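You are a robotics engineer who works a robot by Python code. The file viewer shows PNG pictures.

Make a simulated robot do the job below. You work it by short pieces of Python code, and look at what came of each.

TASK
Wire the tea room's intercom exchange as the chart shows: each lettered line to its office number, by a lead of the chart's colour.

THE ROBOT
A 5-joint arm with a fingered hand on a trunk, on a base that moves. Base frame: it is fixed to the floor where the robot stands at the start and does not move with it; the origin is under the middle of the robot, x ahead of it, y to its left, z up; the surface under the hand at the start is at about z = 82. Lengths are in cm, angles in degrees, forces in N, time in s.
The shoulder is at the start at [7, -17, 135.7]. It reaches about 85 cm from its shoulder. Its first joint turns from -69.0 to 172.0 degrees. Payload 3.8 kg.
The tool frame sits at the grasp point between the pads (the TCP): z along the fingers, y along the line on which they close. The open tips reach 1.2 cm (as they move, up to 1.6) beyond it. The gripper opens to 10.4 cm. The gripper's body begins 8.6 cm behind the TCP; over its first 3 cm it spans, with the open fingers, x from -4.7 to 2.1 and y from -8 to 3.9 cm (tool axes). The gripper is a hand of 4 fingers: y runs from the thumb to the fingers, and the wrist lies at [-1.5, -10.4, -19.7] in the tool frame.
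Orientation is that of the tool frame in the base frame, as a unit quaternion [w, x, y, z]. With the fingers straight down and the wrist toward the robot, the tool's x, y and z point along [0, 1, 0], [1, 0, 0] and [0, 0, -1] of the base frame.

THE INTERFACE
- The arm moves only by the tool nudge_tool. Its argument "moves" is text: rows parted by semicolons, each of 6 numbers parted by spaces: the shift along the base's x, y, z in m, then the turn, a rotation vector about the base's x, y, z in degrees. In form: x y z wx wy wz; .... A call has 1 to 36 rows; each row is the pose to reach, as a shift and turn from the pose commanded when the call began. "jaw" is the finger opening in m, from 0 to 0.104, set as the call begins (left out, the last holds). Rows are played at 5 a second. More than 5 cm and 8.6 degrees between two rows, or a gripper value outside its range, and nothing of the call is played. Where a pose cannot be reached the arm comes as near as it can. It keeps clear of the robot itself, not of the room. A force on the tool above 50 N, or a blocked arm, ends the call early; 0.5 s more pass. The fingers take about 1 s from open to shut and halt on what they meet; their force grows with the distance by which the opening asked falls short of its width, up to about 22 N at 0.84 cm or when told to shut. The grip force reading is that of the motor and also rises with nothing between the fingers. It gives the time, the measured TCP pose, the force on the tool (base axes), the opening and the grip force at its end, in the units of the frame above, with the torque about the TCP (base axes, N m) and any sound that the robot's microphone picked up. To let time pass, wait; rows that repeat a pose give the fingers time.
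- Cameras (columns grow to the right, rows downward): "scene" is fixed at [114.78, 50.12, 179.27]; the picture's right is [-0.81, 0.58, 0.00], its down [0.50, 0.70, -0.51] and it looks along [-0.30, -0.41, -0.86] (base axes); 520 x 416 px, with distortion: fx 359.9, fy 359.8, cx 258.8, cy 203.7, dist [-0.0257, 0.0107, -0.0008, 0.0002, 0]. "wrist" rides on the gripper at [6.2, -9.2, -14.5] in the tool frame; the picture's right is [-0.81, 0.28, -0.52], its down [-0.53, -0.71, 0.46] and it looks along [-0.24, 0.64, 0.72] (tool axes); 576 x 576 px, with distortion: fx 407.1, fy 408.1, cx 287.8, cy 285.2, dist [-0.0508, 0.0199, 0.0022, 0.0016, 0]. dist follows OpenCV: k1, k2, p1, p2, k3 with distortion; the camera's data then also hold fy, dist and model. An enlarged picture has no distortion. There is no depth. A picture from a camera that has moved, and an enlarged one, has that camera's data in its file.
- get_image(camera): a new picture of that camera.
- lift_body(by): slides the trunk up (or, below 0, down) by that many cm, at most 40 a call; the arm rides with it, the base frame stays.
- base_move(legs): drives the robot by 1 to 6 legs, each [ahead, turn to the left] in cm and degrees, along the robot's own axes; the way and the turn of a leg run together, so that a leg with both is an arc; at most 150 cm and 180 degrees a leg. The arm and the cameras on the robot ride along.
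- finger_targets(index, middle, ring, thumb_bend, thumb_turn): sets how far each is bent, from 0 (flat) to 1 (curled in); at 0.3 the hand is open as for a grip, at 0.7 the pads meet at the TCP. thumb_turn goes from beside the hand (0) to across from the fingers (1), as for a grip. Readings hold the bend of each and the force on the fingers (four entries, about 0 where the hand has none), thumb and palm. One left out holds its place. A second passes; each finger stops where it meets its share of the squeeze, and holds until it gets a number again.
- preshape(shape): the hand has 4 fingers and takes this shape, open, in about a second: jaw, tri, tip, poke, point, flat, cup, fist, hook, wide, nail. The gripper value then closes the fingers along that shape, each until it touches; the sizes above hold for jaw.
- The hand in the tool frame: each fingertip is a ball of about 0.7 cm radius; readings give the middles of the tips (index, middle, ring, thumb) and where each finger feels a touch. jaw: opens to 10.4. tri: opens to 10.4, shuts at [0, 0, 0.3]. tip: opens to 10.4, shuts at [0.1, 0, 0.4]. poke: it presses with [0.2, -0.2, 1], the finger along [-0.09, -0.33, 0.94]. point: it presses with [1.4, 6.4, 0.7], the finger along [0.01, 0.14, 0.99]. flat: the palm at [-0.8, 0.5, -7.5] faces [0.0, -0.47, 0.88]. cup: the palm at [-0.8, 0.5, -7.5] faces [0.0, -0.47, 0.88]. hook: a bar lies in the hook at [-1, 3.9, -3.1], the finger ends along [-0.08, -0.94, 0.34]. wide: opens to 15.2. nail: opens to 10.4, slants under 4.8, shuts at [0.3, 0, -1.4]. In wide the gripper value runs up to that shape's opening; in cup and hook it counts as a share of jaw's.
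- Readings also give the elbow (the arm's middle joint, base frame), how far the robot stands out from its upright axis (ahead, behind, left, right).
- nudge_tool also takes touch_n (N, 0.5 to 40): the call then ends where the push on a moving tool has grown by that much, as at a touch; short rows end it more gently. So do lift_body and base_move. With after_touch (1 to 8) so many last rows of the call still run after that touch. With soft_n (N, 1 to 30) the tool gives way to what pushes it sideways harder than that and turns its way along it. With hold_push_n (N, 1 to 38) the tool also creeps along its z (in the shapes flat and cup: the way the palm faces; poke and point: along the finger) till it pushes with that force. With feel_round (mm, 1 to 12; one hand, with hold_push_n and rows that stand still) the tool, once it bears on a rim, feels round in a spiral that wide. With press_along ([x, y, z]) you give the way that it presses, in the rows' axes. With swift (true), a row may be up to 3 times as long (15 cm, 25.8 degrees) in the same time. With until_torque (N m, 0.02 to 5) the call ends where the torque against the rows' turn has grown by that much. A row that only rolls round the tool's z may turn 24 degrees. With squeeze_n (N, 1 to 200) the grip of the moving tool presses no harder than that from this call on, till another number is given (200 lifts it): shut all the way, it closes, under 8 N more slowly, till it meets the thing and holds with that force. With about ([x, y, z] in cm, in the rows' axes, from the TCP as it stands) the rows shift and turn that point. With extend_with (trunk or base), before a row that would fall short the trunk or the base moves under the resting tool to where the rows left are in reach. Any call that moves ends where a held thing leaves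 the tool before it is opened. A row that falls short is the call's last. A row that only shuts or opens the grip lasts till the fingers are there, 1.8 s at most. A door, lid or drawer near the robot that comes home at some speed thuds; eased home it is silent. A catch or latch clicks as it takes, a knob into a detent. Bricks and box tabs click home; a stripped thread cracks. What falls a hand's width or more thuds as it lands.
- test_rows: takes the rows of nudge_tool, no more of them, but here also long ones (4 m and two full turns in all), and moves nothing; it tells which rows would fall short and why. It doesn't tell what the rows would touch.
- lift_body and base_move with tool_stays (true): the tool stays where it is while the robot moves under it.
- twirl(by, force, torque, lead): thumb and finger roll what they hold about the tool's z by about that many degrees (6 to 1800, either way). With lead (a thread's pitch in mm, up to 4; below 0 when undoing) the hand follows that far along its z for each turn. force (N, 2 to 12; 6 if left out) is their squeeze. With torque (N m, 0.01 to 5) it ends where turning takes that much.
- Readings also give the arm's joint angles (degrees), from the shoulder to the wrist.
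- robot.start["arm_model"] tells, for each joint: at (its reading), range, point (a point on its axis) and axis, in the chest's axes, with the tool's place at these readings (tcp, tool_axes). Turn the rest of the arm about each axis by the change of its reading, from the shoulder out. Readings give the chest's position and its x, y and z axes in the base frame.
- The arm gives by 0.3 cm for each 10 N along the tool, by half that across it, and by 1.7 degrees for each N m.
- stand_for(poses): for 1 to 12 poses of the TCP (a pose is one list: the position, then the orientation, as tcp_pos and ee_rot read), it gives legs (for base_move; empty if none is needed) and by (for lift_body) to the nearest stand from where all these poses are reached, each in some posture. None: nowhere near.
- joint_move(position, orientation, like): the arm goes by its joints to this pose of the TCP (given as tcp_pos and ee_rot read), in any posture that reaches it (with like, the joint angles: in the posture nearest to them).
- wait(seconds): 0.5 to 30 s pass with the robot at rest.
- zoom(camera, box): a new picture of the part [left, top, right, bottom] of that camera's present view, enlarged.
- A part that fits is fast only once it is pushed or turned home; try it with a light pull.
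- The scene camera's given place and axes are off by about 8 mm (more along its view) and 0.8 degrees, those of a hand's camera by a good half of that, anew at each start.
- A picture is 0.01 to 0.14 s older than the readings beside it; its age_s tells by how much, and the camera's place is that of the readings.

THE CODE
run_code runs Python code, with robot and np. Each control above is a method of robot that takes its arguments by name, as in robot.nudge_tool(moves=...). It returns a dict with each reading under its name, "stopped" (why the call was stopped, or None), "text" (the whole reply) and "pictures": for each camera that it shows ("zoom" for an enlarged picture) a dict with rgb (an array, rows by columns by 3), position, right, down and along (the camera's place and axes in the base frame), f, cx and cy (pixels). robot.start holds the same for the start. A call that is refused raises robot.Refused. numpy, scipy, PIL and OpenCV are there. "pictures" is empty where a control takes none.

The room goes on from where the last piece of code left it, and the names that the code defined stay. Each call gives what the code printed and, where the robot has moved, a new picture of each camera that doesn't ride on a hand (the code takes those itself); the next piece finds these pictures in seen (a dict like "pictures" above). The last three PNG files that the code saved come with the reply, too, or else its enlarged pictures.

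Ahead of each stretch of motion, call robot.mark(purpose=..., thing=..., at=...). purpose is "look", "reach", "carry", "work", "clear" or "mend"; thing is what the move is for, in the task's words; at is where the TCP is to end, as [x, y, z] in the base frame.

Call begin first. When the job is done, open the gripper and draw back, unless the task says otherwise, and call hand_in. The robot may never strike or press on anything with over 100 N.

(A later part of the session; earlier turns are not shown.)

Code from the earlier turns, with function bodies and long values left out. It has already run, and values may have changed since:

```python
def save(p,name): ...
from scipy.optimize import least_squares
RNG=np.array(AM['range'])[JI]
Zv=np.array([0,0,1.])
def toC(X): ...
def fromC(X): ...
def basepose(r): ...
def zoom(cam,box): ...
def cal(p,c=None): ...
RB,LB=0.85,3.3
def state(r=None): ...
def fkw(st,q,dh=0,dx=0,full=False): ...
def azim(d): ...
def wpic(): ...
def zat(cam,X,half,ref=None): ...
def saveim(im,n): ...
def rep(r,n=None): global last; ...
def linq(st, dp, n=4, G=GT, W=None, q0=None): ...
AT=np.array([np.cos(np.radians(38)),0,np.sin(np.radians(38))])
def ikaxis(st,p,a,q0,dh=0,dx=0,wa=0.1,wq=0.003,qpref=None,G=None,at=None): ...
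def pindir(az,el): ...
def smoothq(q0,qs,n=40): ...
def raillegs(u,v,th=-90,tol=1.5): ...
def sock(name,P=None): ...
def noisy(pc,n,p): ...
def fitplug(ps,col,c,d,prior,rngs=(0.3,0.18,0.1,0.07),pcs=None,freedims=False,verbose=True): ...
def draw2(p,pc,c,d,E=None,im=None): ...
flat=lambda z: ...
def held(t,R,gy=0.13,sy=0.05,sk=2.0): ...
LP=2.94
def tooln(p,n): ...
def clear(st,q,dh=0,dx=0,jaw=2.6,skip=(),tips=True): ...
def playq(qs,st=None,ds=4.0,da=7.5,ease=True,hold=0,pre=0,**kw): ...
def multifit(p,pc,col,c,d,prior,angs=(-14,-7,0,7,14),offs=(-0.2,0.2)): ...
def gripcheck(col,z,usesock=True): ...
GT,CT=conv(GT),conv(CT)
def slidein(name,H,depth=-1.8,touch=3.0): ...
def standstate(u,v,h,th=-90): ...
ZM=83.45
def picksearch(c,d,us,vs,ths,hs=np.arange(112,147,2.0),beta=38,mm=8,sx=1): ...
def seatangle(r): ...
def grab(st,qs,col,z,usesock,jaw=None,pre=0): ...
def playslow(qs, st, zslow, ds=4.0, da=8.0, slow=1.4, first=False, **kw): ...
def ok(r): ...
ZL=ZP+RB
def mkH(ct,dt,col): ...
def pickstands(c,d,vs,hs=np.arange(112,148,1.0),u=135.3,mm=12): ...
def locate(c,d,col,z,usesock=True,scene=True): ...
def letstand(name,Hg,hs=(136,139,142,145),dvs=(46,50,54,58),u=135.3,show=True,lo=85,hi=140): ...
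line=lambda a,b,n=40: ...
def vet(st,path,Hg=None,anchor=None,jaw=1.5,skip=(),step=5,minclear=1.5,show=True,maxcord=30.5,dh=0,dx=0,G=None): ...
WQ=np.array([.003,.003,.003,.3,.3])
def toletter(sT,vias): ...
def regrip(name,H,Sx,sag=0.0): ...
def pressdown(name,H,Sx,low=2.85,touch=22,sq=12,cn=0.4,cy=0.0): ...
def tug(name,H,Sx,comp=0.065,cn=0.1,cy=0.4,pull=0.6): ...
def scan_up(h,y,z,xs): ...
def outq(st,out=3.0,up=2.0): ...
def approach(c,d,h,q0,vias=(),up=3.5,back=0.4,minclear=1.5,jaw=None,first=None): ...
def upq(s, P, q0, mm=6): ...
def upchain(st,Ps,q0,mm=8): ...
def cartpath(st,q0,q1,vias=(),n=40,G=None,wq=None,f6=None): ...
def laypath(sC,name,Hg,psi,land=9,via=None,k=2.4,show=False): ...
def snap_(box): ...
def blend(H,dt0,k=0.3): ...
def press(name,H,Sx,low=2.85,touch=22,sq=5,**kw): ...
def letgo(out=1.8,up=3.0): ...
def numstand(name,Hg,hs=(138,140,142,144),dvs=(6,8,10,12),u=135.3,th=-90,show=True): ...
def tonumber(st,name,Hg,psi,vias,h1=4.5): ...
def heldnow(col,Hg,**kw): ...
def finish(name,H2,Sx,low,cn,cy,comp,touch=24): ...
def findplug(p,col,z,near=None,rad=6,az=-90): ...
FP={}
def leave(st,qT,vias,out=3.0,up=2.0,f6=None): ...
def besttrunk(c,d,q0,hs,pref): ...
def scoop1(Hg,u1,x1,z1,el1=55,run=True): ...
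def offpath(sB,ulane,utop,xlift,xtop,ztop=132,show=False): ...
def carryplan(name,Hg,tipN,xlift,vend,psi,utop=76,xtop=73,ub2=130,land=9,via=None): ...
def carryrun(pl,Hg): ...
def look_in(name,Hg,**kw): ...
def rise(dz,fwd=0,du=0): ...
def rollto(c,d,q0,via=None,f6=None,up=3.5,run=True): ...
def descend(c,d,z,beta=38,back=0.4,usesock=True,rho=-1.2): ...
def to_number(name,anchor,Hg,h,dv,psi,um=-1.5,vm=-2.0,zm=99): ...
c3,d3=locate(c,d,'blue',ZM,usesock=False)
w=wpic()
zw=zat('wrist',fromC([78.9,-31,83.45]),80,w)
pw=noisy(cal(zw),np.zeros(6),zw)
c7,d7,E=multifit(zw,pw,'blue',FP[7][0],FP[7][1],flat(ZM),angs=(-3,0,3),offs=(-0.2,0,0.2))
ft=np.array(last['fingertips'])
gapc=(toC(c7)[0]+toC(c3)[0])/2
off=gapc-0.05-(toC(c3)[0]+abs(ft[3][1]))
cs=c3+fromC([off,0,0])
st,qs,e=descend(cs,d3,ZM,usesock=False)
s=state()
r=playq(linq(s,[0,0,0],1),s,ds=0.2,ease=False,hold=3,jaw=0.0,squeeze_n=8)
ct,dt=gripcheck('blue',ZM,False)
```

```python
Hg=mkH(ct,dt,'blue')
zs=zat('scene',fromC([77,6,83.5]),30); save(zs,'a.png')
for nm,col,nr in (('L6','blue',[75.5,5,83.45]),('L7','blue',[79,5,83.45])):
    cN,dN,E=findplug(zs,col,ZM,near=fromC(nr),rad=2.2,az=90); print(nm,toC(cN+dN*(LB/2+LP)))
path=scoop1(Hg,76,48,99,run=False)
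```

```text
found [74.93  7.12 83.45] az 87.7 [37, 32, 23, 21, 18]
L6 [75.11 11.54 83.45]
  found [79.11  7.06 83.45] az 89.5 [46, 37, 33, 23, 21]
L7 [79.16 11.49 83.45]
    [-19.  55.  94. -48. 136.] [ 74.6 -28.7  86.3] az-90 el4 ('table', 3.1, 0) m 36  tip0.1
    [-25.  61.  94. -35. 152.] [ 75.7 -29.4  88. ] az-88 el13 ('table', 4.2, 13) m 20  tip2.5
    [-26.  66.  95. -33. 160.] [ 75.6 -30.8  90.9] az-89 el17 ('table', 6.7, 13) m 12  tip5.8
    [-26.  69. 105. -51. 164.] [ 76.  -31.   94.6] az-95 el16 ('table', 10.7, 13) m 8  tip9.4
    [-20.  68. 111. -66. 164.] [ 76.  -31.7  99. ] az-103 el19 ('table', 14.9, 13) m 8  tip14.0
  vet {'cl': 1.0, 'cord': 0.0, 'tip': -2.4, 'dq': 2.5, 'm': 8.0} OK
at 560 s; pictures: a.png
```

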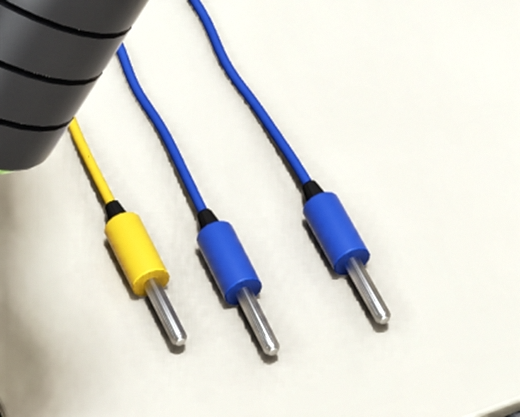

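```python
print(RNG, WQ)
st=state(); vb=basepose(last)[1]
def bestel(st,P,q0,el=55):
    def fn(q):
        p,R=fkw(st,q); return np.r_[(p+R@GT-fromC(P))*3,(R@Hg['dt']-pindir(-88,el))*1.2,(q-q0)*0.002]
    lo=RNG[:,0]+8; hi=RNG[:,1]-8; lo[2]=14; hi[1]=78
    q=least_squares(fn,np.clip(q0,lo+0.1,hi-0.1),bounds=(lo,hi)).x; p,R=fkw(st,q); a=toC(R@Hg['dt'])
    return q,round(azim(a)),round(np.degrees(np.arcsin(a[2])))
for u in (76,72,68):
  for x in (42,48,54,60):
    for z in (95,99,105,110):
        q,az,el=bestel(st,[u,vb-x,z],np.array([-26,66,95,-33,160.]))
        print(u,x,z,q.round(),az,el,clear(st,q)[:2])
```

```text
[[ -66.  170.]
 [ -23.  147.]
 [   2.  144.]
 [-115.  115.]
 [-172.  172.]] [0.  0.  0.  0.3 0.3]
76 42 95 [-27.  67. 115. -76. 164.] -108 11 ('table', 11.7)
76 42 99 [-25.  70. 119. -86. 164.] -111 13 ('table', 15.8)
76 42 105 [-21.  74. 125. -98. 164.] -113 16 ('table', 21.6)
76 42 110 [ -18.   77.  128. -105.  164.] -114 20 ('chart', 26.0)
76 48 95 [-23.  66. 104. -52. 164.] -99 19 ('table', 10.8)
76 48 99 [-20.  68. 111. -66. 164.] -103 19 ('table', 14.9)
76 48 105 [-16.  71. 117. -80. 164.] -107 22 ('table', 20.9)
76 48 110 [-13.  74. 121. -88. 164.] -108 25 ('chart', 25.7)
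76 54 95 [ -2.  48.  58.  25. 159.] -88 53 ('table', 6.6)
76 54 99 [ -5.  54.  63.  26. 164.] -85 54 ('table', 10.5)
76 54 105 [-12.  68. 106. -54. 164.] -98 29 ('table', 20.0)
76 54 110 [ -9.  71. 111. -65. 164.] -101 31 ('table', 25.0)
76 60 95 [  9.  42.  54.  16. 146.] -89 53 ('table', 7.0)
76 60 99 [  6.  46.  63.  11. 152.] -89 54 ('table', 10.9)
76 60 105 [  2.  54.  73.   4. 161.] -88 54 ('table', 16.8)
76 60 110 [  0.  61.  78.   3. 164.] -80 54 ('table', 22.1)
72 42 95 [-26.  68. 108. -74. 164.] -110 11 ('table', 11.8)
72 42 99 [-24.  71. 113. -84. 164.] -113 13 ('table', 15.7)
72 42 105 [-21.  75. 118. -96. 164.] -115 16 ('table', 21.5)
72 42 110 [ -18.   78.  121. -103.  164.] -118 20 ('chart', 26.2)
72 48 95 [-22.  67.  98. -49. 164.] -100 19 ('table', 10.9)
72 48 99 [-19.  69. 105. -63. 164.] -105 19 ('table', 15.0)
72 48 105 [-16.  73. 111. -77. 164.] -109 22 ('table', 21.0)
72 48 110 [-13.  76. 115. -85. 164.] -110 25 ('table', 25.9)
72 54 95 [  2.  49.  51.  27. 156.] -89 53 ('table', 6.9)
72 54 99 [ -2.  54.  57.  25. 164.] -88 53 ('table', 10.7)
72 54 105 [-12.  70. 100. -50. 164.] -99 29 ('table', 20.1)
72 54 110 [ -9.  72. 105. -62. 164.] -102 31 ('table', 25.1)
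72 60 95 [ 14.  42.  45.  19. 143.] -89 53 ('table', 7.2)
72 60 99 [ 10.  47.  55.  13. 149.] -89 53 ('table', 11.1)
72 60 105 [  5.  54.  67.   6. 158.] -89 54 ('table', 17.0)
72 60 110 [  3.  61.  73.   2. 164.] -86 54 ('table', 22.1)
68 42 95 [-25.  69. 102. -70. 164.] -112 12 ('table', 11.8)
68 42 99 [-23.  72. 106. -80. 164.] -114 13 ('table', 15.6)
68 42 105 [-21.  76. 111. -92. 164.] -117 17 ('table', 21.4)
68 42 110 [ -16.   78.  114. -100.  164.] -121 21 ('chart', 26.3)
68 48 95 [-22.  69.  90. -41. 164.] -99 19 ('table', 10.9)
68 48 99 [-19.  70.  98. -59. 164.] -106 20 ('table', 15.0)
68 48 105 [-16.  74. 105. -73. 164.] -110 22 ('table', 21.1)
68 48 110 [-13.  77. 108. -82. 164.] -112 25 ('table', 26.0)
68 54 95 [  7.  49.  42.  28. 152.] -89 53 ('table', 7.2)
68 54 99 [  2.  54.  50.  26. 160.] -89 53 ('table', 11.0)
68 54 105 [-11.  71.  92. -44. 164.] -99 30 ('table', 20.1)
68 54 110 [ -8.  73.  98. -57. 164.] -103 31 ('table', 25.1)
68 60 95 [ 21.  42.  34.  22. 139.] -90 52 ('table', 7.5)
68 60 99 [ 15.  47.  46.  16. 145.] -90 53 ('table', 11.4)
68 60 105 [ 10.  54.  59.   8. 154.] -89 54 ('table', 17.2)
68 60 110 [  7.  60.  67.   2. 161.] -89 54 ('table', 22.2)
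at 560 s; pictures: none, as the robot has not moved
```

```python
path=scoop1(Hg,75,55,97,run=False)
```

```text
[-16.  54.  92. -44. 137.] [ 75.  -31.2  87.4] az-89 el9 ('table', 4.1, 0) m 35  tip1.5
    [-16.  55.  87. -25. 149.] [ 75.7 -34.1  89.7] az-88 el23 ('table', 5.1, 13) m 23  tip5.0
    [-14.  56.  79.  -8. 159.] [ 75.5 -35.8  92.3] az-89 el34 ('table', 6.5, 13) m 13  tip8.4
    [-10.  55.  70.   9. 160.] [ 74.9 -36.7  94.5] az-86 el43 ('table', 8.0, 16) m 12  tip11.2
    [ -1.  50.  59.  24. 159.] [ 75.  -38.7  97. ] az-88 el54 ('table', 8.5, 16) m 13  tip14.3
  vet {'cl': 1.1, 'cord': 0.0, 'tip': -2.3, 'dq': 2.5, 'm': 11.8} OK
at 560 s; pictures: none, as the robot has not moved
```

```python
robot.mark(purpose='carry',thing='blue lead, plug for line F',at=list(np.round(sock('F')+Zv*7,1)))
path=scoop1(Hg,75,55,97)
r=robot.lift_body(by=6); rep(r); ok(r)
zs=zat('scene',fromC([76,0,83.5]),40); save(zs,'a.png')
cN,dN,E=findplug(zs,'blue',ZM,near=fromC([75,-3,83.45]),rad=5,az=90); tipN=toC(cN+dN*(LB/2+LP)); print(tipN)
save(wpic(),'b.png')
```

```text
[-16.  54.  92. -44. 137.] [ 75.  -31.2  87.4] az-89 el9 ('table', 4.1, 0) m 35  tip1.5
    [-16.  55.  87. -25. 149.] [ 75.7 -34.1  89.7] az-88 el23 ('table', 5.1, 13) m 23  tip5.0
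    [-14.  56.  79.  -8. 159.] [ 75.5 -35.8  92.3] az-89 el34 ('table', 6.5, 13) m 13  tip8.4
    [-10.  55.  70.   9. 160.] [ 74.9 -36.7  94.5] az-86 el43 ('table', 8.0, 16) m 12  tip11.2
    [ -1.  50.  59.  24. 159.] [ 75.  -38.7  97. ] az-88 el54 ('table', 8.5, 16) m 13  tip14.3
  vet {'cl': 1.1, 'cord': 0.0, 'tip': -2.3, 'dq': 2.5, 'm': 11.8} OK
[11] t=562.8 stop=None tcpC=[ 74.53 -37.85  96.84] F=[0.5, -0.9, -0.7] M=[-0.03, 0.0, 0.01] w=1.14 g=8.7 q=[ -1.2  49.9  58.6  24.5 159.6] base=[130.1  16.2 -90.2 130. ]
   ['finger forces: [8.5, 0.2, 0.1, 0.0, 8.3, 0.1]', 'touch: [[0.09, 0.61, 0.33], -, -, [-0.07, -0.82, 0.39]]']
   miss [-0.09  0.15 -0.3 ] [ 0.09 -0.24  0.24]
[[0.03, 1.07, 0.39], [-0.9, -0.16, -5.82], [-2.55, -0.45, -6.55], [0.11, -1.33, 0.34]]
[None] t=564.1 stop=None tcpC=[ 74.46 -37.75 102.78] F=[-0.3, 0.9, -0.3] M=[0.0, 0.02, 0.07] w=1.14 g=8.7 q=[ -1.3  49.9  58.8  24.2 159.6] base=[130.2  16.3 -90.2 136. ]
   ['finger forces: [8.7, 0.0, 0.0, 0.0, 8.3, 0.0]', 'touch: [[0.1, 0.52, 0.4], -, -, [-0.09, -0.76, 0.45]]']
  found [74.54 -8.69 83.45] az 89.3 [89, 85, 71, 36, 21]
[74.6  -4.26 83.45]
at 564 s; pictures: scene, a.png, b.png
```

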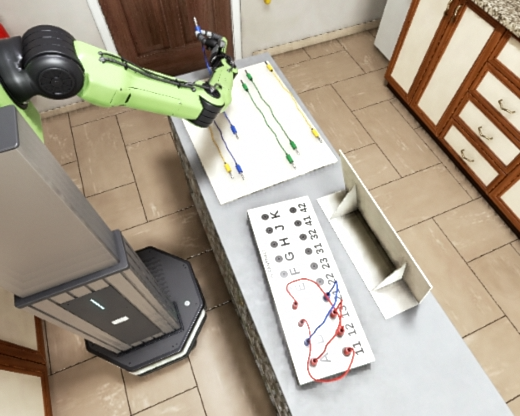

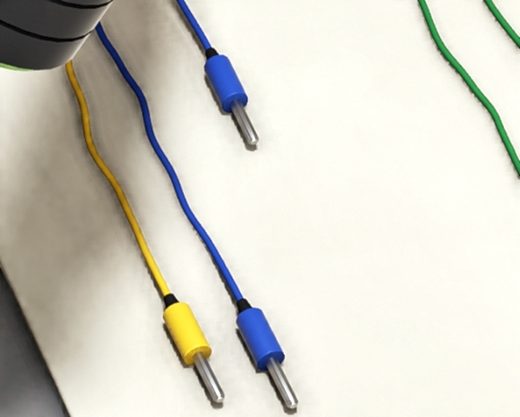

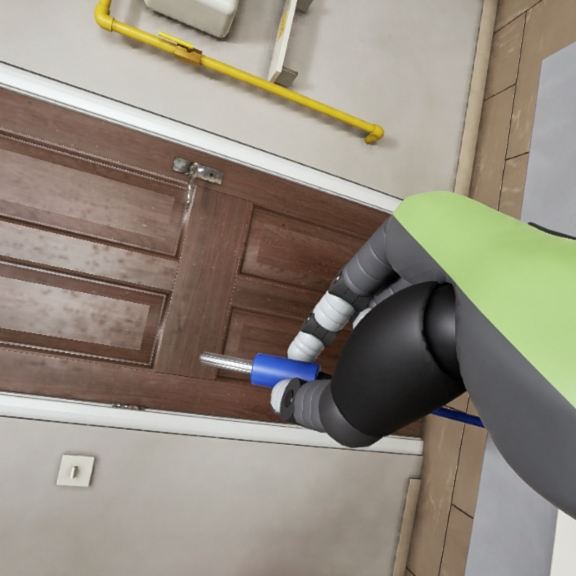

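```python
w=wpic(); zw=zoom('wrist',[190,300,340,450]); n=np.zeros(6); pw=noisy(cal(zw),n,zw); t,R=tooln(w,n)
saveim(draw2(zw,pw,t+R@Hg['ct'],R@Hg['dt']),'a.png')
c_,d_,E=fitplug([zw],'blue',t+R@Hg['ct'],R@Hg['dt'],held(t,R,gy=Hg['ct'][1],sy=0.05),pcs=[pw],rngs=(0.2,0.12,0.08),verbose=False)
ct2,dt2=R.T@(c_-t),R.T@d_; print(ct2,dt2,'depth',round((ct2-GT)@np.array([-dt2[2],0,dt2[0]]),2))
print(last['text'])
```

```text
[ 0.28 -0.15  0.94] [0.77 0.01 0.64] depth -0.21
time: 564.1
tcp_pos: [64.25, -53.31, 102.78]
ee_rot: [0.342, 0.458, -0.481, 0.665]
contact_force: [-0.3, 0.9, -0.3]
moment: [0.0, 0.02, 0.07]
gripper_width: 1.14
grip_force: 8.7
shape: tip
bend: [0.67, 1.0, 1.0, 0.65, 1.0]
finger forces: [8.7, 0.0, 0.0, 0.0, 8.3, 0.0]
fingertips: [[0.03, 1.07, 0.39], [-0.9, -0.16, -5.82], [-2.55, -0.45, -6.55], [0.11, -1.33, 0.34]]
touch: [[0.1, 0.52, 0.4], -, -, [-0.09, -0.76, 0.45]]
joint angles: [-1.3, 49.9, 0.0, 58.8, 0.0, 24.2, 159.6]
elbow: [86.5, -12.46, 114.15]
trunk travel left (down, up): [-81.3, 12.7]
robot x, y, heading: [130.44, -13.04, -103.1]
stands out: [56.2, 27.2, 30.9, 63.4]
chest position: [130.57, -12.93, 135.98]
chest axes: [[-0.2256, -0.9742, -0.0002], [0.9742, -0.2256, 0.0005], [-0.0005, -0.0001, 1.0]]
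at 564 s; pictures: a.png
```

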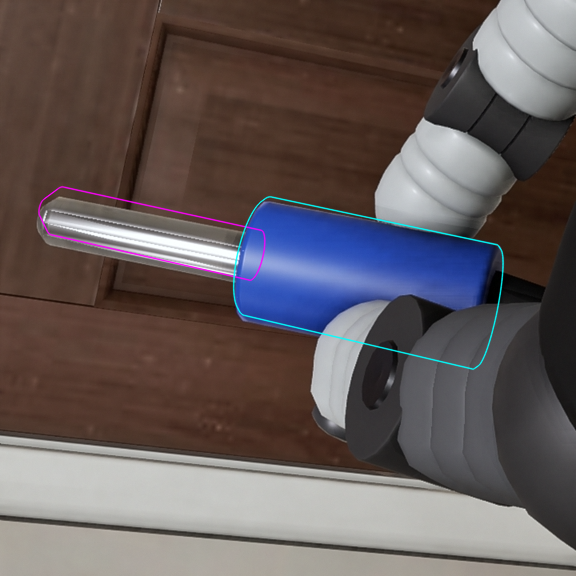

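```python
Hg=mkH(ct2,dt2,'blue')
letstand('F',Hg,hs=(136,),dvs=(46,47.5,49,51),u=130)
plan=carryplan('F',Hg,tipN,60,95.5,122,utop=75.5,xtop=66)
print(plan)
```

```text
(136, 93.0, 118.0, 40, 0.0, ('panel', 3.1, 1), array([-17.,  45.,  97., -28., -11.]))
   (136, 94.5, 116.0, 41, 0.0, ('panel', 3.1, 1), array([-13.,  42.,  95., -31., -14.]))
   (136, 96.0, 112.0, 43, 0.0, ('panel', 3.1, 1), array([ -9.,  40.,  93., -33., -16.]))
   (136, 98.0, 110.0, 47, 0.0, ('panel', 3.1, 1), array([ -4.,  37.,  90., -35., -19.]))
fold [('table', 14.2), ('table', 14.2), ('table', 14.2), ('panel', 11.0)]
   up [ 74.6  -1.4 112. ] [ 32.  40.  14.  69. 154.] 86
   up [ 74.6  -1.8 120.5] [ 28.  46.  32.  63. 164.] 90
   up [ 74.8  -4.3 126.5] [ 29.  48.  41.  53. 164.] 88
   up [ 74.7  -5.3 130.5] [ 31.  50.  47.  47. 164.] 86
   up [ 75.1  -7.9 132. ] [ 32.  48.  51.  37. 164.] 90
   up [ 75.5 -10.3 132. ] [ 36.  45.  49.  34. 158.] 90
  vet {'cl': 7.3, 'cord': 0.0, 'tip': 19.9, 'dq': 5.5, 'm': 8.0} OK
    [ 15.  52.  55.  37. 166.] [ 75.1  35.5 120.2] az-79 el75 ('chart', 9.7, 20) m 6  tip38.1
    [ -5.  68.  69.  28. 168.] [ 75.8  39.5 117. ] az-60 el53 ('chart', 10.8, 20) m 4  tip34.2
    [-20.  88.  78.  15. 154.] [ 75.8  39.9 115.8] az-43 el20 ('chart', 14.2, 16) m 18  tip30.8
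    [-26.  93.  87.  -1. 133.] [ 76.8  40.  112.1] az-37 el-4 ('chart', 15.3, 13) m 39  tip25.0
    [-30.  95.  98. -20. 110.] [ 77.4  41.5 108.9] az-36 el-29 ('chart', 16.3, 13) m 36  tip19.7
    [-25.  86. 103. -32.  90.] [ 77.1  43.2 107.4] az-42 el-38 ('chart', 16.5, 13) m 41  tip17.5
    [-16.  69. 106. -41.  67.] [ 78.3  44.1 104.4] az-47 el-43 ('D', 15.6, 6) m 38  tip14.2
    [-12.  58. 107. -48.  40.] [ 79.2  45.2 101.6] az-47 el-58 ('D', 12.6, 6) m 37  tip10.5
    [ -9.  50. 107. -51.  11.] [80.3 46.2 98.9] az-42 el-77 ('D', 9.9, 6) m 37  tip7.1
    [-11.  44. 101. -42. -11.] [81.1 46.7 94. ] az-111 el-90 ('panel', 6.1, 0) m 43  tip2.2
  vet {'cl': 6.1, 'cord': 0.0, 'tip': 2.2, 'dq': 5.8, 'm': 2.5} BAD
{'name': 'F', 'vb2': np.float64(55.739928295192456), 'tipN': array([74.6 , -4.26, 83.45]), 'xlift': 60, 'vend': 95.5, 'psi': 122, 'utop': 75.5, 'xtop': 66, 'ub2': 130, 'land': 9, 'via': None, 'good': np.False_}
at 564 s; pictures: none, as the robot has not moved
```

```python
letstand('F',Hg,hs=(136,),dvs=(52,54,56),u=130)
def offpath(sB,ulane,utop,xlift,xtop,ztop=132,show=False):
    vb=toC(sB['c'])[1]; du=utop-ulane; p,R=fkw(sB,sB['q']); P0=toC(p+R@GT); vl=vb-xlift; q=sB['q']; qs=[]
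    Ps=[[ulane,P0[1]+(vl-P0[1])*0.45,P0[2]+(126-P0[2])*0.4],[ulane,vl+0.25*(P0[1]-vl),120.5],[ulane+0.2,vl,126.5],[ulane+0.15*du,vl-0.17*(xtop-xlift),ztop-1.5],[ulane+0.55*du,vl-0.6*(xtop-xlift),ztop],[utop,vb-xtop,ztop]]
    el0=np.degrees(np.arcsin((R@Hg['dt'])[2]))
    for k,P in enumerate(Ps):
        if k<2:   # on the way up the pin need not be upright yet
            el=el0+(88-el0)*(0.35,0.7)[k]
            def f(x):
                p,R=fkw(sB,x); return np.r_[(p+R@GT-fromC(P))*3,((R@Hg['dt'])[2]-np.sin(np.radians(el)))*3,(x-q)*0.002]
            lo=RNG[:,0]+8; hi=RNG[:,1]-8; lo[2]=14; hi[1]=80
            q=least_squares(f,np.clip(q,lo+0.1,hi-0.1),bounds=(lo,hi)).x; el=np.degrees(np.arcsin((fkw(sB,q)[1]@Hg['dt'])[2]))
        else:
            q,e,el=upq(sB,P,q,8); assert e<0.3,(P,e)
        qs.append(q)
        if show: print('   up',np.round(P,1),q.round(),round(el))
    return smoothq(sB['q'],qs)
plan=carryplan('F',Hg,tipN,62,101,108,utop=75.5,xtop=71.5)
```

```text
(136, 99.0, 110.0, 48, 0.0, ('panel', 3.1, 1), array([ -2.,  36.,  88., -35., -21.]))
   (136, 101.0, 110.0, 52, 0.0, ('panel', 3.1, 1), array([  2.,  33.,  85., -36., -24.]))
   (136, 103.0, 108.0, 54, 0.0, ('panel', 3.1, 1), array([  7.,  31.,  80., -35., -27.]))
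fold [('table', 14.2), ('table', 14.2), ('table', 14.2), ('panel', 10.9)]
   up [ 74.6  -0.3 112. ] [  8.  51.  56.  32. 163.] 65
   up [ 74.6  -2.5 120.5] [ 18.  51.  52.  39. 164.] 77
   up [ 74.8  -4.3 126.5] [ 31.  46.  42.  48. 162.] 90
   up [ 74.7  -5.9 130.5] [ 33.  47.  48.  40. 162.] 90
   up [ 75.1 -10.  132. ] [ 40.  42.  45.  33. 153.] 90
   up [ 75.5 -13.8 132. ] [ 50.  37.  34.  34. 143.] 90
  vet {'cl': 9.9, 'cord': 0.0, 'tip': 21.6, 'dq': 2.4, 'm': 8.0} OK
    [ 30.  43.  42.  34. 149.] [ 73.9  35.  119.6] az-80 el77 ('chart', 11.0, 18) m 23  tip37.5
    [ 15.  51.  62.  20. 153.] [ 75.8  38.  118.2] az-68 el66 ('chart', 12.2, 18) m 19  tip35.9
    [  5.  58.  74.   6. 141.] [ 76.3  39.3 116. ] az-57 el47 ('chart', 12.8, 16) m 31  tip32.7
    [ -0.  61.  84.  -9. 121.] [ 76.7  40.5 112.8] az-52 el23 ('chart', 14.0, 16) m 51  tip27.8
    [ -2.  61.  91. -24.  99.] [ 77.1  41.7 110.3] az-52 el1 ('chart', 15.3, 13) m 53  tip23.5
    [ -1.  57.  96. -35.  76.] [ 77.6  43.1 106.9] az-54 el-18 ('chart', 15.9, 13) m 48  tip18.5
    [  2.  51.  97. -44.  51.] [ 78.4  44.2 104.1] az-54 el-37 ('D', 15.3, 6) m 47  tip14.3
    [  4.  45.  97. -49.  25.] [ 79.3  45.3 101.3] az-51 el-56 ('D', 12.3, 6) m 47  tip10.3
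    [  4.  40.  97. -52.  -2.] [80.3 46.2 98.8] az-45 el-77 ('D', 9.9, 6) m 47  tip7.1
    [  3.  36.  92. -45. -21.] [81.1 46.7 94. ] az-107 el-90 ('panel', 6.1, 0) m 52  tip2.2
  vet {'cl': 6.1, 'cord': 0.0, 'tip': 2.2, 'dq': 5.4, 'm': 18.9} OK
at 564 s; pictures: none, as the robot has not moved
```

```python
def carryrun(pl,Hg,sq=14):
    name=pl['name']; r=robot.base_move(legs=[[round(basepose(last)[1]-pl['vb2'],1),0]]); rep(r); ok(r)
    st=state(); path=offpath(st,pl['tipN'][0],pl['utop'],pl['xlift'],pl['xtop']); r=playslow(path,st,124,slow=2.0,squeeze_n=sq); ok(r)
    r=robot.base_move(legs=raillegs(pl['ub2'],pl['vend'])); rep(r); ok(r)
    st=state(); p_=laypath(st,name,Hg,pl['psi'],land=pl['land'],via=pl['via']); assert vet(st,p_,Hg,show=False,minclear=0.8)
    r=playslow(p_,st,124,slow=2.2,da=8.3); ok(r); print(r['fingertips'])
carryrun(plan,Hg)
H,H2=look_in('F',Hg)
```

```text
[None] t=567.3 stop=None tcpC=[ 74.62   3.01 102.78] F=[-0.3, -0.5, 0.2] M=[0.01, 0.04, -0.03] w=1.14 g=8.9 q=[ -1.3  50.   58.9  24.2 159.8] base=[130.3  57.  -90.2 135.9]
   ['finger forces: [8.5, 0.0, 0.1, 0.0, 8.3, 0.0]', 'touch: [[0.07, 0.54, 0.4], -, -, [0.01, -0.83, 0.35]]']
[15] t=570.7 stop=None tcpC=[ 75.22 -13.75 131.77] F=[-0.3, 0.4, -0.4] M=[-0.05, -0.01, 0.0] w=1.06 g=6.1 q=[ 50.1  36.9  33.1  34.9 142.9] base=[130.3  57.  -90.2 135.9]
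   ['finger forces: [5.7, 0.0, 0.1, 0.0, 5.5, 0.0]', 'touch: [[0.09, 0.59, 0.42], -, -, [0.0, -0.71, 0.45]]']
[None] t=574.1 stop=None tcpC=[ 75.48  30.1  131.64] F=[-0.5, 0.3, -0.9] M=[-0.05, 0.0, 0.0] w=1.06 g=6.3 q=[ 50.   36.9  33.4  34.5 142.9] base=[130.4 101.1 -90.1 136. ]
   ['finger forces: [5.4, 0.1, 0.1, 0.0, 5.2, 0.1]', 'touch: [[0.03, 0.64, 0.37], -, -, [0.03, -0.76, 0.41]]']
  vet {'cl': 6.1, 'cord': 0.0, 'tip': 2.2, 'dq': 5.4, 'm': 19.1} OK
[30] t=581.0 stop=None tcpC=[82.04 46.99 94.36] F=[0.8, -0.6, 0.3] M=[-0.03, -0.01, 0.03] w=1.05 g=6.6 q=[  3.1  35.7  91.3 -44.6 -20.8] base=[130.4 101.2 -90.1 136. ]
   ['finger forces: [5.0, 0.1, 0.1, 0.0, 5.2, 0.1]', 'touch: [[0.04, 0.74, 0.57], -, -, [-0.05, -0.82, 0.39]]']
[[0.03, 1.07, 0.39], [-0.9, -0.16, -5.82], [-2.55, -0.45, -6.55], [0.05, -1.25, 0.31]]
  sockets ['23', '31', '32', 'E', 'F', 'G', 'H', 'J', 'K'] noise [ 0.06  0.14  0.05 -0.26 -0.08  0.15] max res 0.013
  scores [85, 84, 84, 84, 84, 49, 38, 37, 37, 31]
  fit: edges [array([28, 13, 15,  5])] cost 2.0 dims 
  in hand [ 0.29 -0.2   0.88] [0.81 0.02 0.59] angle 36.2
  tip - socket [0.61 0.31 2.17] [ 0.07  0.01 -1.  ]
    -0.35 85 36 [0.59 0.28 2.15] [ 0.07  0.01 -1.  ] [ 0.28 -0.18  0.93]
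    0 84 36 [0.56 0.24 2.14] [ 0.07  0.   -1.  ] [ 0.27 -0.17  0.96]
    0.35 84 37 [0.56 0.24 2.14] [ 0.07  0.   -1.  ] [ 0.27 -0.17  0.96]
  tip - socket [0.56 0.24 2.14] [ 0.07  0.   -1.  ] [ 0.27 -0.17  0.96] [0.81 0.02 0.59]
at 581 s; pictures: scene, a.png, b.png, c.png
```

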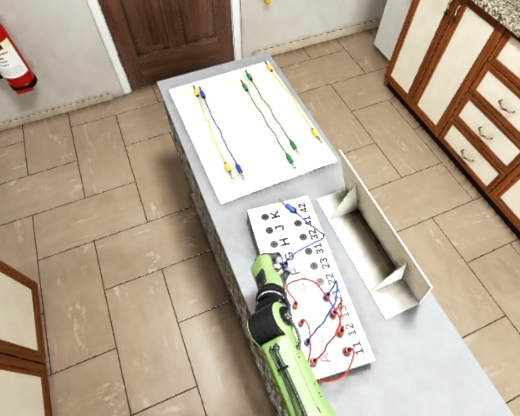

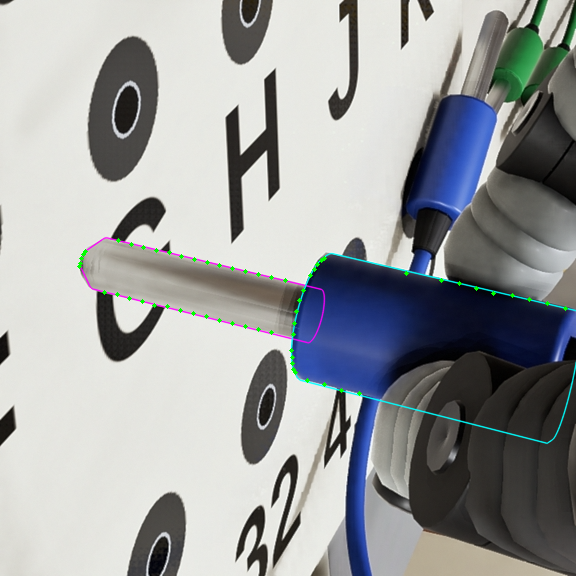

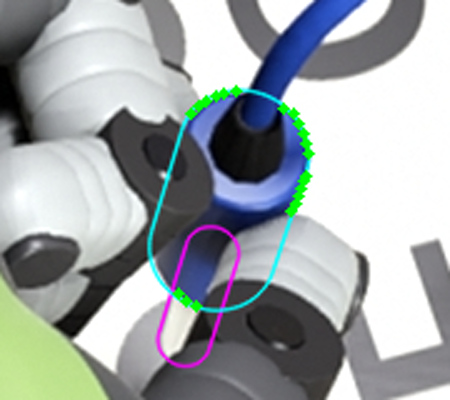

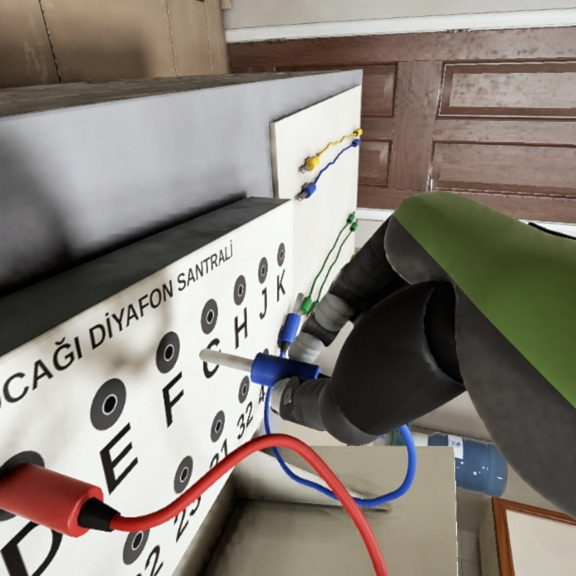

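```python
robot.mark(purpose='work',thing='blue lead, plug into line F',at=list(np.round(sock('F')+Zv*3.5,1)))
Sx=slidein('F',H2,depth=-1.55,touch=6)
```

```text
path [  2.  35.  89. -37. -26.] [  2.  34.  84. -32. -28.] err 0.0 margin 55
[13] t=583.8 stop=stopped in row 12: the force on the tool changed by as much as was asked; the commanded pose now lies on the row's line, as far along as the tool got tcpC=[81.66 46.79 91.64] F=[-1.0, -0.6, 0.0] M=[0.03, -0.03, 0.06] w=0.82 g=13.7 q=[  1.9  34.5  85.7 -33.9 -27.3] base=[130.3 101.2 -90.1 136. ]
   ['finger forces: [0.1, 0.0, 0.1, 0.0, 0.0, 0.0]', "stopped in row 12: the force on the tool changed by as much as was asked; the commanded pose now lies on the row's line, as far along as the tool got"]
[[0.63, 0.19, 0.11], [-0.85, -0.23, -5.89], [-2.55, -0.45, -6.55], [-0.25, -0.25, -0.01]]
  sockets ['23', '31', '32', 'E', 'G', 'H', 'J', 'K'] noise [-0.03  0.22  0.05 -0.23  0.04  0.11] max res 0.018
  gap 1.82 pinch - socket [ 0.32 -0.2   4.54]
at 584 s; pictures: scene, a.png
```

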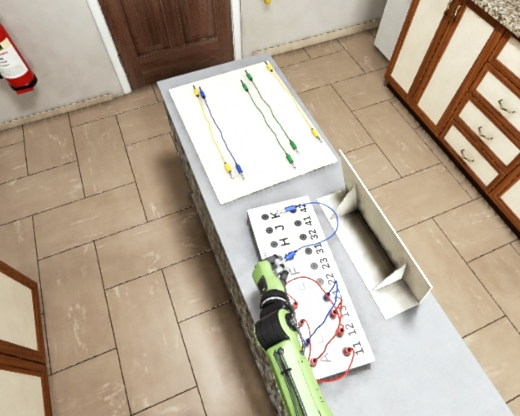

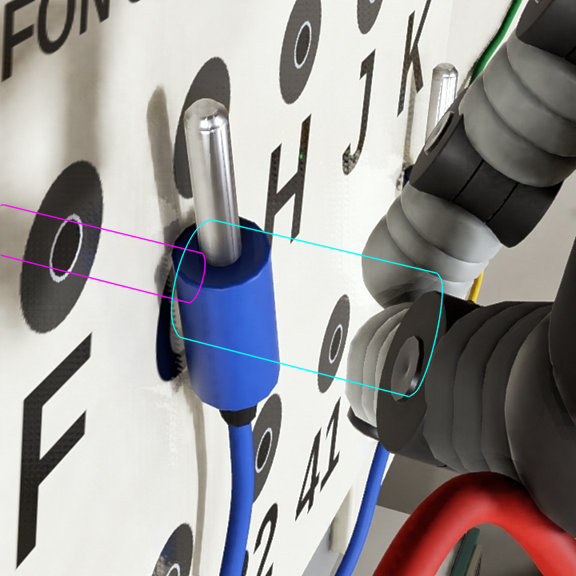

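```python
zs=zat('scene',fromC([74,37,87.6]),45); save(zs,'a.png')
w=wpic(); save(w,'b.png')
cA,dA,E=findplug(zs,'blue',ZL,near=fromC([78.5,43.5,ZL]),rad=3,az=-20)
cB,dB,E=findplug(zs,'blue',ZL,near=fromC([74,30,ZL]),rad=3.5,az=-40)
im=draw2(zs,cal(zs),cA,dA); z2=dict(zs); z2['rgb']=im; saveim(draw2(z2,cal(zs),cB,dB),'c.png')
# where was the plug's axis meant to be, and where was it by the last picture?
t,R=tooln(Sx['w'],Sx['n']); S=sock('F'); print('axis foot - socket',toC(t+R@H2['Gt']-S),toC(R@H2['dt']))
```

```text
found [77.71 43.28 87.67] az 14.4 [68, 67, 51, 40, 38]
  found [71.35 29.84 87.67] az -6.0 [91, 91, 68, 51, 43]
axis foot - socket [-0.16 -0.17 -0.38] [-0. -0. -1.]
at 587 s; pictures: a.png, b.png, c.png
```

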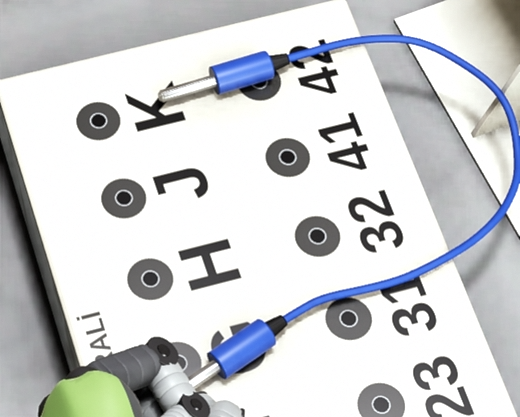

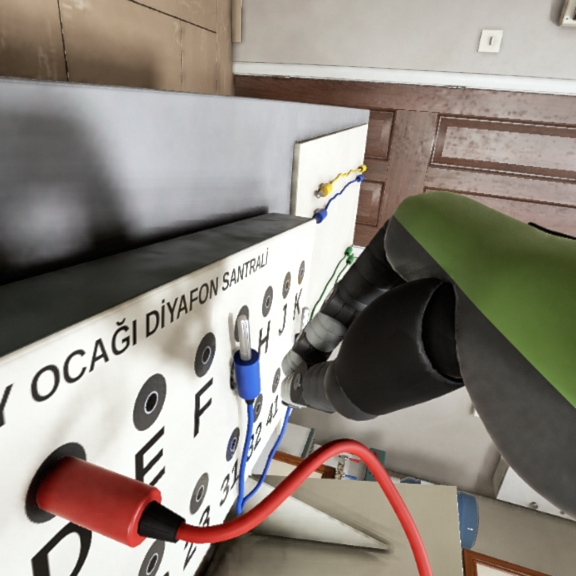

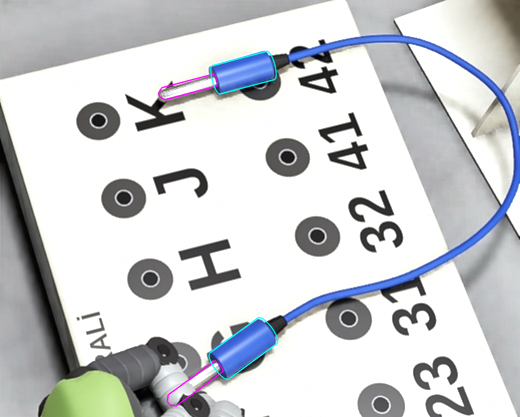

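```python
for nm,c_,d_ in (('A',cA,dA),('B',cB,dB)):
    for sx in (1,-1):
      for beta in (38,25,10):
        o=picksearch(c_,d_,[122,126,130,135],np.arange(0,125,3.0),np.arange(-120,-20,10),hs=np.arange(110,148,2.0),beta=beta,mm=8,sx=sx)
        ths=sorted({x[0] for x in o}); print(nm,'sx',sx,'beta',beta,len(o),ths)
        for th in ths:
            oo=[x for x in o if x[0]==th]; x=max(oo,key=lambda x:x[6])
            if beta==38 or th==-90: print('     th',th,'u',x[1],'v',x[2],'h',x[3],'br',x[4],'m',round(x[6]),x[7].round(),len(oo))
```

```text
A sx 1 beta 38 37 [np.int64(-120), np.int64(-110), np.int64(-100), np.int64(-90), np.int64(-80), np.int64(-70), np.int64(-60), np.int64(-50)]
     th -120 u 122 v 63.0 h 112.0 br -1 m 24 [-42. 121.  98.  53. 112.] 6
     th -110 u 122 v 72.0 h 110.0 br -1 m 28 [-38. 117.  93.  53. 120.] 10
     th -100 u 122 v 81.0 h 110.0 br -1 m 27 [-39. 115.  83.  55. 124.] 4
     th -90 u 122 v 84.0 h 118.0 br -1 m 20 [-46. 102.  75.  54. 118.] 3
     th -80 u 130 v 78.0 h 124.0 br 1 m 13 [-53.  85.  48.  75. 105.] 3
     th -70 u 122 v 87.0 h 128.0 br 1 m 14 [-52.  80.  54.  62. 108.] 4
     th -60 u 122 v 99.0 h 118.0 br 1 m 22 [-44.  84.  30.  79. 121.] 6
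     th -50 u 122 v 72.0 h 138.0 br 1 m 13 [-53.  45.  21.  85.  88.] 1
A sx 1 beta 25 63 [np.int64(-120), np.int64(-110), np.int64(-100), np.int64(-90), np.int64(-80), np.int64(-70), np.int64(-60), np.int64(-50), np.int64(-30)]
     th -90 u 122 v 93.0 h 110.0 br -1 m 25 [-41. 117.  75.  48. 124.] 6
A sx 1 beta 10 93 [np.int64(-120), np.int64(-110), np.int64(-100), np.int64(-90), np.int64(-80), np.int64(-70), np.int64(-60), np.int64(-50), np.int64(-30)]
     th -90 u 126 v 96.0 h 112.0 br -1 m 21 [-45. 122.  73.  37. 117.] 8
A sx -1 beta 38 2 [np.int64(-120)]
     th -120 u 130 v 48.0 h 146.0 br 1 m 13 [ 36.  26.  15. -99.  97.] 2
A sx -1 beta 25 3 [np.int64(-120), np.int64(-110)]
A sx -1 beta 10 11 [np.int64(-120), np.int64(-110), np.int64(-100), np.int64(-90)]
     th -90 u 130 v 84.0 h 136.0 br 1 m 11 [  51.   34.   13. -100.  128.] 1
B sx 1 beta 38 33 [np.int64(-120), np.int64(-110), np.int64(-100), np.int64(-90), np.int64(-80), np.int64(-70)]
     th -120 u 130 v 45.0 h 112.0 br -1 m 22 [-44. 110.  72.  65. 118.] 6
     th -110 u 126 v 57.0 h 114.0 br -1 m 25 [-41. 107.  78.  52. 124.] 5
     th -100 u 135 v 54.0 h 114.0 br -1 m 21 [-45.  96.  45.  78. 119.] 2
     th -90 u 122 v 75.0 h 116.0 br -1 m 24 [-42. 101.  69.  47. 131.] 9
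     th -80 u 126 v 75.0 h 120.0 br 1 m 21 [-45.  88.  48.  60. 126.] 8
     th -70 u 122 v 60.0 h 138.0 br 1 m 19 [-47.  57.  38.  64. 101.] 3
B sx 1 beta 25 71 [np.int64(-120), np.int64(-110), np.int64(-100), np.int64(-90), np.int64(-80), np.int64(-70), np.int64(-60), np.int64(-50), np.int64(-40)]
     th -90 u 126 v 78.0 h 114.0 br -1 m 22 [-44. 109.  64.  43. 130.] 12
B sx 1 beta 10 136 [np.int64(-120), np.int64(-110), np.int64(-100), np.int64(-90), np.int64(-80), np.int64(-70), np.int64(-60), np.int64(-50), np.int64(-40), np.int64(-30)]
     th -90 u 122 v 84.0 h 116.0 br -1 m 15 [-51. 122.  75.  21. 133.] 23
B sx -1 beta 38 0 []
B sx -1 beta 25 0 []
B sx -1 beta 10 7 [np.int64(-120), np.int64(-110)]
at 587 s; pictures: none, as the robot has not moved
```

```python
cT=cB+fromC([1.5,1.5,0])
for az in (-45,-55,-65,-75,-85):
    print('az',az); pickstands(cT,pindir(az,0),np.arange(60,92,4.0),u=130.3)
```

```text
az -45
   v60 h140 (140-140) m28 q[-38.  59.  61.  24. 116.]
   v64 h137 (137-137) m28 q[-38.  64.  67.  19. 121.]
   v68 h133 (133-133) m25 q[-41.  72.  72.  14. 129.]
   v76 h125 (125-125) m26 q[-40.  86.  77.   9. 143.]
az -55
   v60 h144 (143-144) m34 q[-32.  52.  59.  17. 114.]
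   v64 h140 (140-141) m31 q[-35.  58.  68.   9. 121.]
   v68 h136 (136-136) m30 q[-36.  65.  75.   3. 128.]
   v72 h131 (131-131) m27 q[-39.  75.  80.  -2. 139.]
   v80 h122 (122-122)^ m13 q[-44.  95.  83.  -4. 159.]
az -65
   v64 h145 (144-147) m40 q[-26.  48.  62.   3. 116.]
   v68 h139 (138-140) m35 q[-31.  57.  75.  -7. 126.]
   v72 h132 (132-133) m28 q[-38.  72.  85. -15. 142.]
az -75
   v68 h147 (146-147) m50 q[-16.  42.  59.  -7. 114.]
   v72 h132 (131-135) m26 q[-36.  70.  91. -28. 146.]
az -85
   v72 h136 (132-139) m37 q[-25.  56.  87. -37. 135.]
   v76 h141 (138-143) m54 q[ -9.  43.  70. -31. 118.]
   v80 h142 (140-145) m58 q[  2.  39.  60. -29. 110.]
   v84 h142 (140-145) m49 q[ 11.  36.  51. -27. 103.]
   v88 h141 (139-143) m39 q[ 21.  34.  41. -25.  97.]
at 587 s; pictures: none, as the robot has not moved
```

```python
def yawq(s,P,az,q0,rho=-1.2,wb=0.05):
    # fingertips level, closing line square to azimuth az; the pitch is left nearly free
    def f(q):
        p,R=fkw(s,q); y=R[:,1]; a=np.cross(y,Zv); a/=np.linalg.norm(a); d=pindir(az,0); a*=np.sign(a@d)
        b=np.degrees(np.arctan2(R[:,2]@a,-R[2,2]))
        return np.r_[(p+R@GT-P)*3,np.degrees(np.cross(d,a)[2])*0.2,(np.degrees(R[2,1])-rho)*0.2,(b-38)*wb]
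    x=least_squares(f,q0,bounds=(RNG[:,0]+4,RNG[:,1]-4)); r=f(x.x); return x.x,r[3]/0.2,r[4]/0.2+rho,r[5]/wb+38
for v,h in ((68,136),(70,136),(68,139),(66,141),(70,138),(72,136)):
    s=standstate(130.3,v,h); print('v',v,'h',h)
    for P,azs in ((cB,(-35,-42,-50)),(cT,(-60,-70,-80,-95,-110))):
      for az in azs:
        q,ey,ro,b=yawq(s,P+Zv*0.1,az,np.array([-35,65,78,0,128.]),wb=0.01); print('    az',az,q.round(),'yaw err',round(ey,1),'roll',round(ro,1),'beta',round(b),clear(s,q,tips=False))
```

```text
v 68 h 136
    az -35 [-32.  64.  73.   2. 103.] yaw err -4.9 roll 10.8 beta 24 ('panel', 1.4, 7)
    az -42 [-29.  61.  67.  11. 113.] yaw err -5.5 roll 6.9 beta 36 ('panel', 1.4, 7)
    az -50 [-26.  58.  60.  20. 122.] yaw err -3.4 roll 2.2 beta 48 ('panel', 0.4, 13)
    az -60 [-39.  67.  82. -11. 131.] yaw err 0.0 roll -1.2 beta 32 ('panel', 1.4, 13)
    az -70 [-38.  67.  88. -24. 136.] yaw err -0.0 roll -1.2 beta 32 ('panel', 1.4, 13)
    az -80 [-36.  64.  91. -35. 140.] yaw err -0.0 roll -1.2 beta 32 ('panel', 1.4, 13)
    az -95 [-30.  58.  95. -52. 143.] yaw err -0.0 roll -1.2 beta 34 ('panel', 1.3, 13)
    az -110 [-21.  51.  95. -69. 143.] yaw err 0.0 roll -1.2 beta 33 ('panel', 1.4, 13)
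v 70 h 136
    az -35 [-27.  61.  73.   0.  99.] yaw err -6.2 roll 13.7 beta 25 ('panel', 1.2, 7)
    az -42 [-24.  58.  65.  12. 111.] yaw err -7.7 roll 9.0 beta 40 ('panel', 1.2, 7)
    az -50 [-21.  54.  57.  21. 120.] yaw err -5.6 roll 3.7 beta 52 ('panel', 0.1, 13)
    az -60 [-32.  62.  76.  -2. 129.] yaw err -0.0 roll -1.2 beta 40 ('panel', 0.8, 13)
    az -70 [-33.  63.  84. -20. 133.] yaw err 0.0 roll -1.2 beta 36 ('panel', 1.1, 13)
    az -80 [-31.  60.  89. -34. 137.] yaw err 0.0 roll -1.2 beta 35 ('panel', 1.2, 13)
    az -95 [-25.  55.  92. -52. 139.] yaw err 0.0 roll -1.2 beta 35 ('panel', 1.2, 13)
    az -110 [-15.  48.  92. -70. 138.] yaw err 0.0 roll -1.2 beta 32 ('panel', 1.4, 13)
v 68 h 139
    az -35 [ -4.  44.  80. -62.  34.] yaw err -0.0 roll -1.1 beta -29 ('panel', 1.3, 1)
    az -42 [-25.  55.  65.   7. 103.] yaw err -6.7 roll 10.1 beta 33 ('panel', 1.3, 7)
    az -50 [-21.  52.  56.  18. 114.] yaw err -5.7 roll 4.8 beta 46 ('panel', 0.6, 13)
    az -60 [-30.  57.  70.   3. 123.] yaw err -0.0 roll -1.2 beta 41 ('panel', 0.7, 13)
    az -70 [-32.  58.  80. -19. 127.] yaw err 0.0 roll -1.2 beta 34 ('panel', 1.3, 13)
    az -80 [-30.  56.  85. -33. 131.] yaw err 0.0 roll -1.2 beta 32 ('panel', 1.4, 13)
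    az -95 [-24.  52.  89. -51. 134.] yaw err 0.0 roll -1.2 beta 31 ('panel', 1.5, 13)
    az -110 [-16.  46.  88. -68. 135.] yaw err 0.0 roll -1.2 beta 28 ('panel', 1.6, 1)
v 66 h 141
    az -35 [ -8.  44.  79. -58.  37.] yaw err -0.0 roll -1.0 beta -28 ('panel', 1.3, 1)
    az -42 [-26.  54.  66.   3.  98.] yaw err -5.3 roll 10.0 beta 27 ('panel', 1.4, 7)
    az -50 [-23.  51.  57.  16. 111.] yaw err -5.2 roll 5.1 beta 41 ('panel', 1.0, 13)
    az -60 [-30.  55.  68.   3. 120.] yaw err -0.0 roll -1.2 beta 39 ('panel', 0.9, 13)
    az -70 [-32.  56.  79. -19. 124.] yaw err 0.0 roll -1.2 beta 31 ('panel', 1.5, 13)
    az -80 [-30.  54.  84. -33. 128.] yaw err 0.0 roll -1.2 beta 29 ('panel', 1.6, 13)
    az -95 [-25.  50.  87. -50. 132.] yaw err 0.0 roll -1.2 beta 28 ('panel', 1.6, 1)
    az -110 [-17.  45.  87. -67. 134.] yaw err 0.0 roll -1.3 beta 26 ('panel', 1.7, 1)
v 70 h 138
    az -35 [ -0.  43.  78. -63.  31.] yaw err -0.1 roll -1.1 beta -29 ('panel', 1.3, 1)
    az -42 [-22.  54.  64.   8. 104.] yaw err -8.2 roll 11.0 beta 36 ('panel', 1.2, 7)
    az -50 [-18.  51.  55.  19. 115.] yaw err -7.0 roll 5.3 beta 50 ('panel', 0.3, 13)
    az -60 [-26.  55.  66.   8. 124.] yaw err -0.1 roll -1.1 beta 47 ('panel', 0.3, 13)
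    az -70 [-29.  57.  79. -17. 128.] yaw err 0.0 roll -1.2 beta 37 ('panel', 1.0, 13)
    az -80 [-27.  56.  85. -32. 131.] yaw err 0.0 roll -1.2 beta 35 ('panel', 1.2, 13)
    az -95 [-21.  51.  88. -52. 133.] yaw err 0.0 roll -1.2 beta 32 ('panel', 1.4, 13)
    az -110 [-12.  46.  88. -70. 132.] yaw err 0.0 roll -1.2 beta 28 ('panel', 1.6, 1)
v 72 h 136
    az -35 [-23.  58.  75.  -8.  90.] yaw err -5.8 roll 16.9 beta 19 ('panel', 1.1, 7)
    az -42 [-20.  55.  62.  12. 109.] yaw err -9.9 roll 10.7 beta 42 ('panel', 1.1, 7)
    az -50 [-16.  52.  54.  22. 119.] yaw err -7.8 roll 4.9 beta 55 ('panel', -0.1, 13)
    az -60 [-25.  56.  67.   8. 127.] yaw err -0.1 roll -1.1 beta 49 ('panel', 0.1, 13)
    az -70 [-28.  59.  80. -16. 131.] yaw err -0.0 roll -1.2 beta 40 ('panel', 0.8, 13)
    az -80 [-26.  57.  86. -32. 133.] yaw err 0.0 roll -1.2 beta 38 ('panel', 1.0, 13)
    az -95 [-20.  52.  90. -52. 134.] yaw err 0.0 roll -1.2 beta 35 ('panel', 1.2, 13)
    az -110 [-10.  46.  89. -72. 132.] yaw err 0.0 roll -1.2 beta 30 ('panel', 1.5, 13)
at 587 s; pictures: none, as the robot has not moved
```

```python
robot.mark(purpose='mend',thing='blue lead that slipped onto the panel',at=list(np.round(cB+Zv*1,1)))
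st=state(); p,R=fkw(st,st['q']); P=toC(p+R@GT)
q=ikaxis(st,fromC(P+[0,1,9]),-Zv,st['q'],wa=0,wq=np.array([.01,.03,.01,.01,.1]))[0]
path=line(st['q'],q,12); assert vet(st,path,jaw=3.6,show=False,minclear=0.5)
s=standstate(130.3,68.5,136); s['q']=q
qP,ey,ro,b=yawq(s,cB+Zv*3.5,-52,np.array([-30,60,65,15,122.]),wb=0.04); print(qP.round(),ey,ro,b,clear(s,qP,jaw=3.6))
P0=toC(fkw(s,q)[0]); P1=toC(cB)+[0,0,3.5]; print(P0,P1)
p2=cartpath(s,q,qP,[(0.6,[P0[0]+(P1[0]-P0[0])*0.6,P0[1]+(P1[1]-P0[1])*0.6,P0[2]+(P1[2]-P0[2])*0.3])]); g=vet(s,p2,jaw=3.6)
assert g
r=playq(path,st,jaw=0.036,squeeze_n=8)
r=robot.base_move(legs=[[round(basepose(last)[1]-68.5,1),0]]); rep(r)
```

```text
vet {'cl': 4.3, 'cord': 0.0, 'tip': 99.0, 'dq': 1.6, 'm': 42.2} OK
[-37.  71.  74.   7. 132.] -0.027669197929755356 -1.1519099149304366 38.22944429847959 ('panel', 3.5, 0)
[ 81.63  15.01 100.81] [71.35 29.84 91.17]
    [ -6.  49. 104. -45.  -7.] [ 79.9  16.6 100.4] az-97 el-86 ('panel', 13.7, 6) m 40 
    [-14.  58. 104. -38.  13.] [ 78.7  18.6 100. ] az-45 el-79 ('panel', 12.4, 6) m 40 
    [-23.  69. 103. -30.  32.] [77.6 20.5 99.4] az-26 el-72 ('panel', 11.2, 6) m 41 
    [-34.  81. 101. -23.  52.] [76.4 22.4 98.6] az-10 el-66 ('panel', 10.3, 6) m 32 
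    [-46.  96.  97. -17.  72.] [75.2 24.  97.4] az6 el-62 ('panel', 9.4, 6) m 20 
    [-48.  96.  89.  -8.  92.] [73.9 25.7 95.6] az-8 el-46 ('panel', 7.6, 6) m 18 
    [-46.  87.  83.  -1. 112.] [72.7 28.  93.8] az-28 el-26 ('panel', 5.8, 6) m 20 
    [-37.  71.  74.   7. 132.] [71.3 29.8 91.2] az-52 el0 ('panel', 3.5, 0) m 29 
  vet {'cl': 3.5, 'cord': 0.0, 'tip': 99.0, 'dq': 7.6, 'm': 15.2} BAD
Traceback (most recent call last):
  File "code242", line 9, in <module>
    assert g
           ^
AssertionError
at 587 s; pictures: none, as the robot has not moved
```

```python
p2=line(q,qP,40); g=vet(s,p2,jaw=3.6)
qm=(q+qP)/2+np.array([0,0,4,-6,0]); p2=smoothq(q,[qm,qP]); g=vet(s,p2,jaw=3.6)
```

```text
[ -3.  44.  98. -45.  -7.] [79.1 16.5 97.4] az-45 el-86 ('panel', 11.1, 6) m 46 
    [ -8.  48.  95. -38.  13.] [77.5 18.3 94.7] az-35 el-72 ('panel', 7.7, 6) m 49 
    [-13.  52.  91. -30.  32.] [76.1 20.2 92.6] az-36 el-59 ('panel', 4.8, 6) m 53 
    [-18.  56.  88. -23.  52.] [75.  22.2 91.1] az-37 el-46 ('panel', 2.6, 6) m 48 
    [-23.  60.  84. -16.  72.] [74.  24.2 90.3] az-38 el-33 ('panel', 1.6, 6) m 43 
    [-27.  63.  81.  -8.  92.] [73.1 26.2 90.1] az-41 el-21 ('panel', 1.6, 6) m 39 
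    [-32.  67.  77.  -1. 112.] [72.2 28.1 90.4] az-46 el-9 ('panel', 2.3, 6) m 34 
    [-37.  71.  74.   7. 132.] [71.3 29.8 91.2] az-52 el0 ('panel', 3.5, 0) m 29 
  vet {'cl': 1.5, 'cord': 0.0, 'tip': 99.0, 'dq': 4.0, 'm': 28.8} OK
    [ -3.  45. 100. -48.  -6.] [79.4 16.8 97.7] az-38 el-85 ('panel', 11.2, 6) m 44 
    [ -8.  49.  97. -42.  14.] [78.1 18.8 95.2] az-34 el-72 ('panel', 7.8, 6) m 47 
    [-13.  52.  94. -35.  35.] [76.9 20.6 93.2] az-36 el-59 ('panel', 5.1, 6) m 50 
    [-18.  56.  91. -28.  55.] [75.9 22.4 91.7] az-38 el-45 ('panel', 3.1, 6) m 48 
    [-23.  60.  88. -21.  74.] [74.9 24.1 90.8] az-40 el-33 ('panel', 2.1, 6) m 43 
    [-28.  64.  83. -12.  94.] [73.8 25.9 90.3] az-43 el-21 ('panel', 1.9, 6) m 38 
    [-33.  67.  79.  -3. 113.] [72.6 27.9 90.5] az-47 el-9 ('panel', 2.4, 6) m 33 
    [-37.  71.  74.   7. 132.] [71.3 29.8 91.2] az-52 el0 ('panel', 3.5, 0) m 29 
  vet {'cl': 1.9, 'cord': 0.0, 'tip': 99.0, 'dq': 4.2, 'm': 28.8} OK
at 587 s; pictures: none, as the robot has not moved
```

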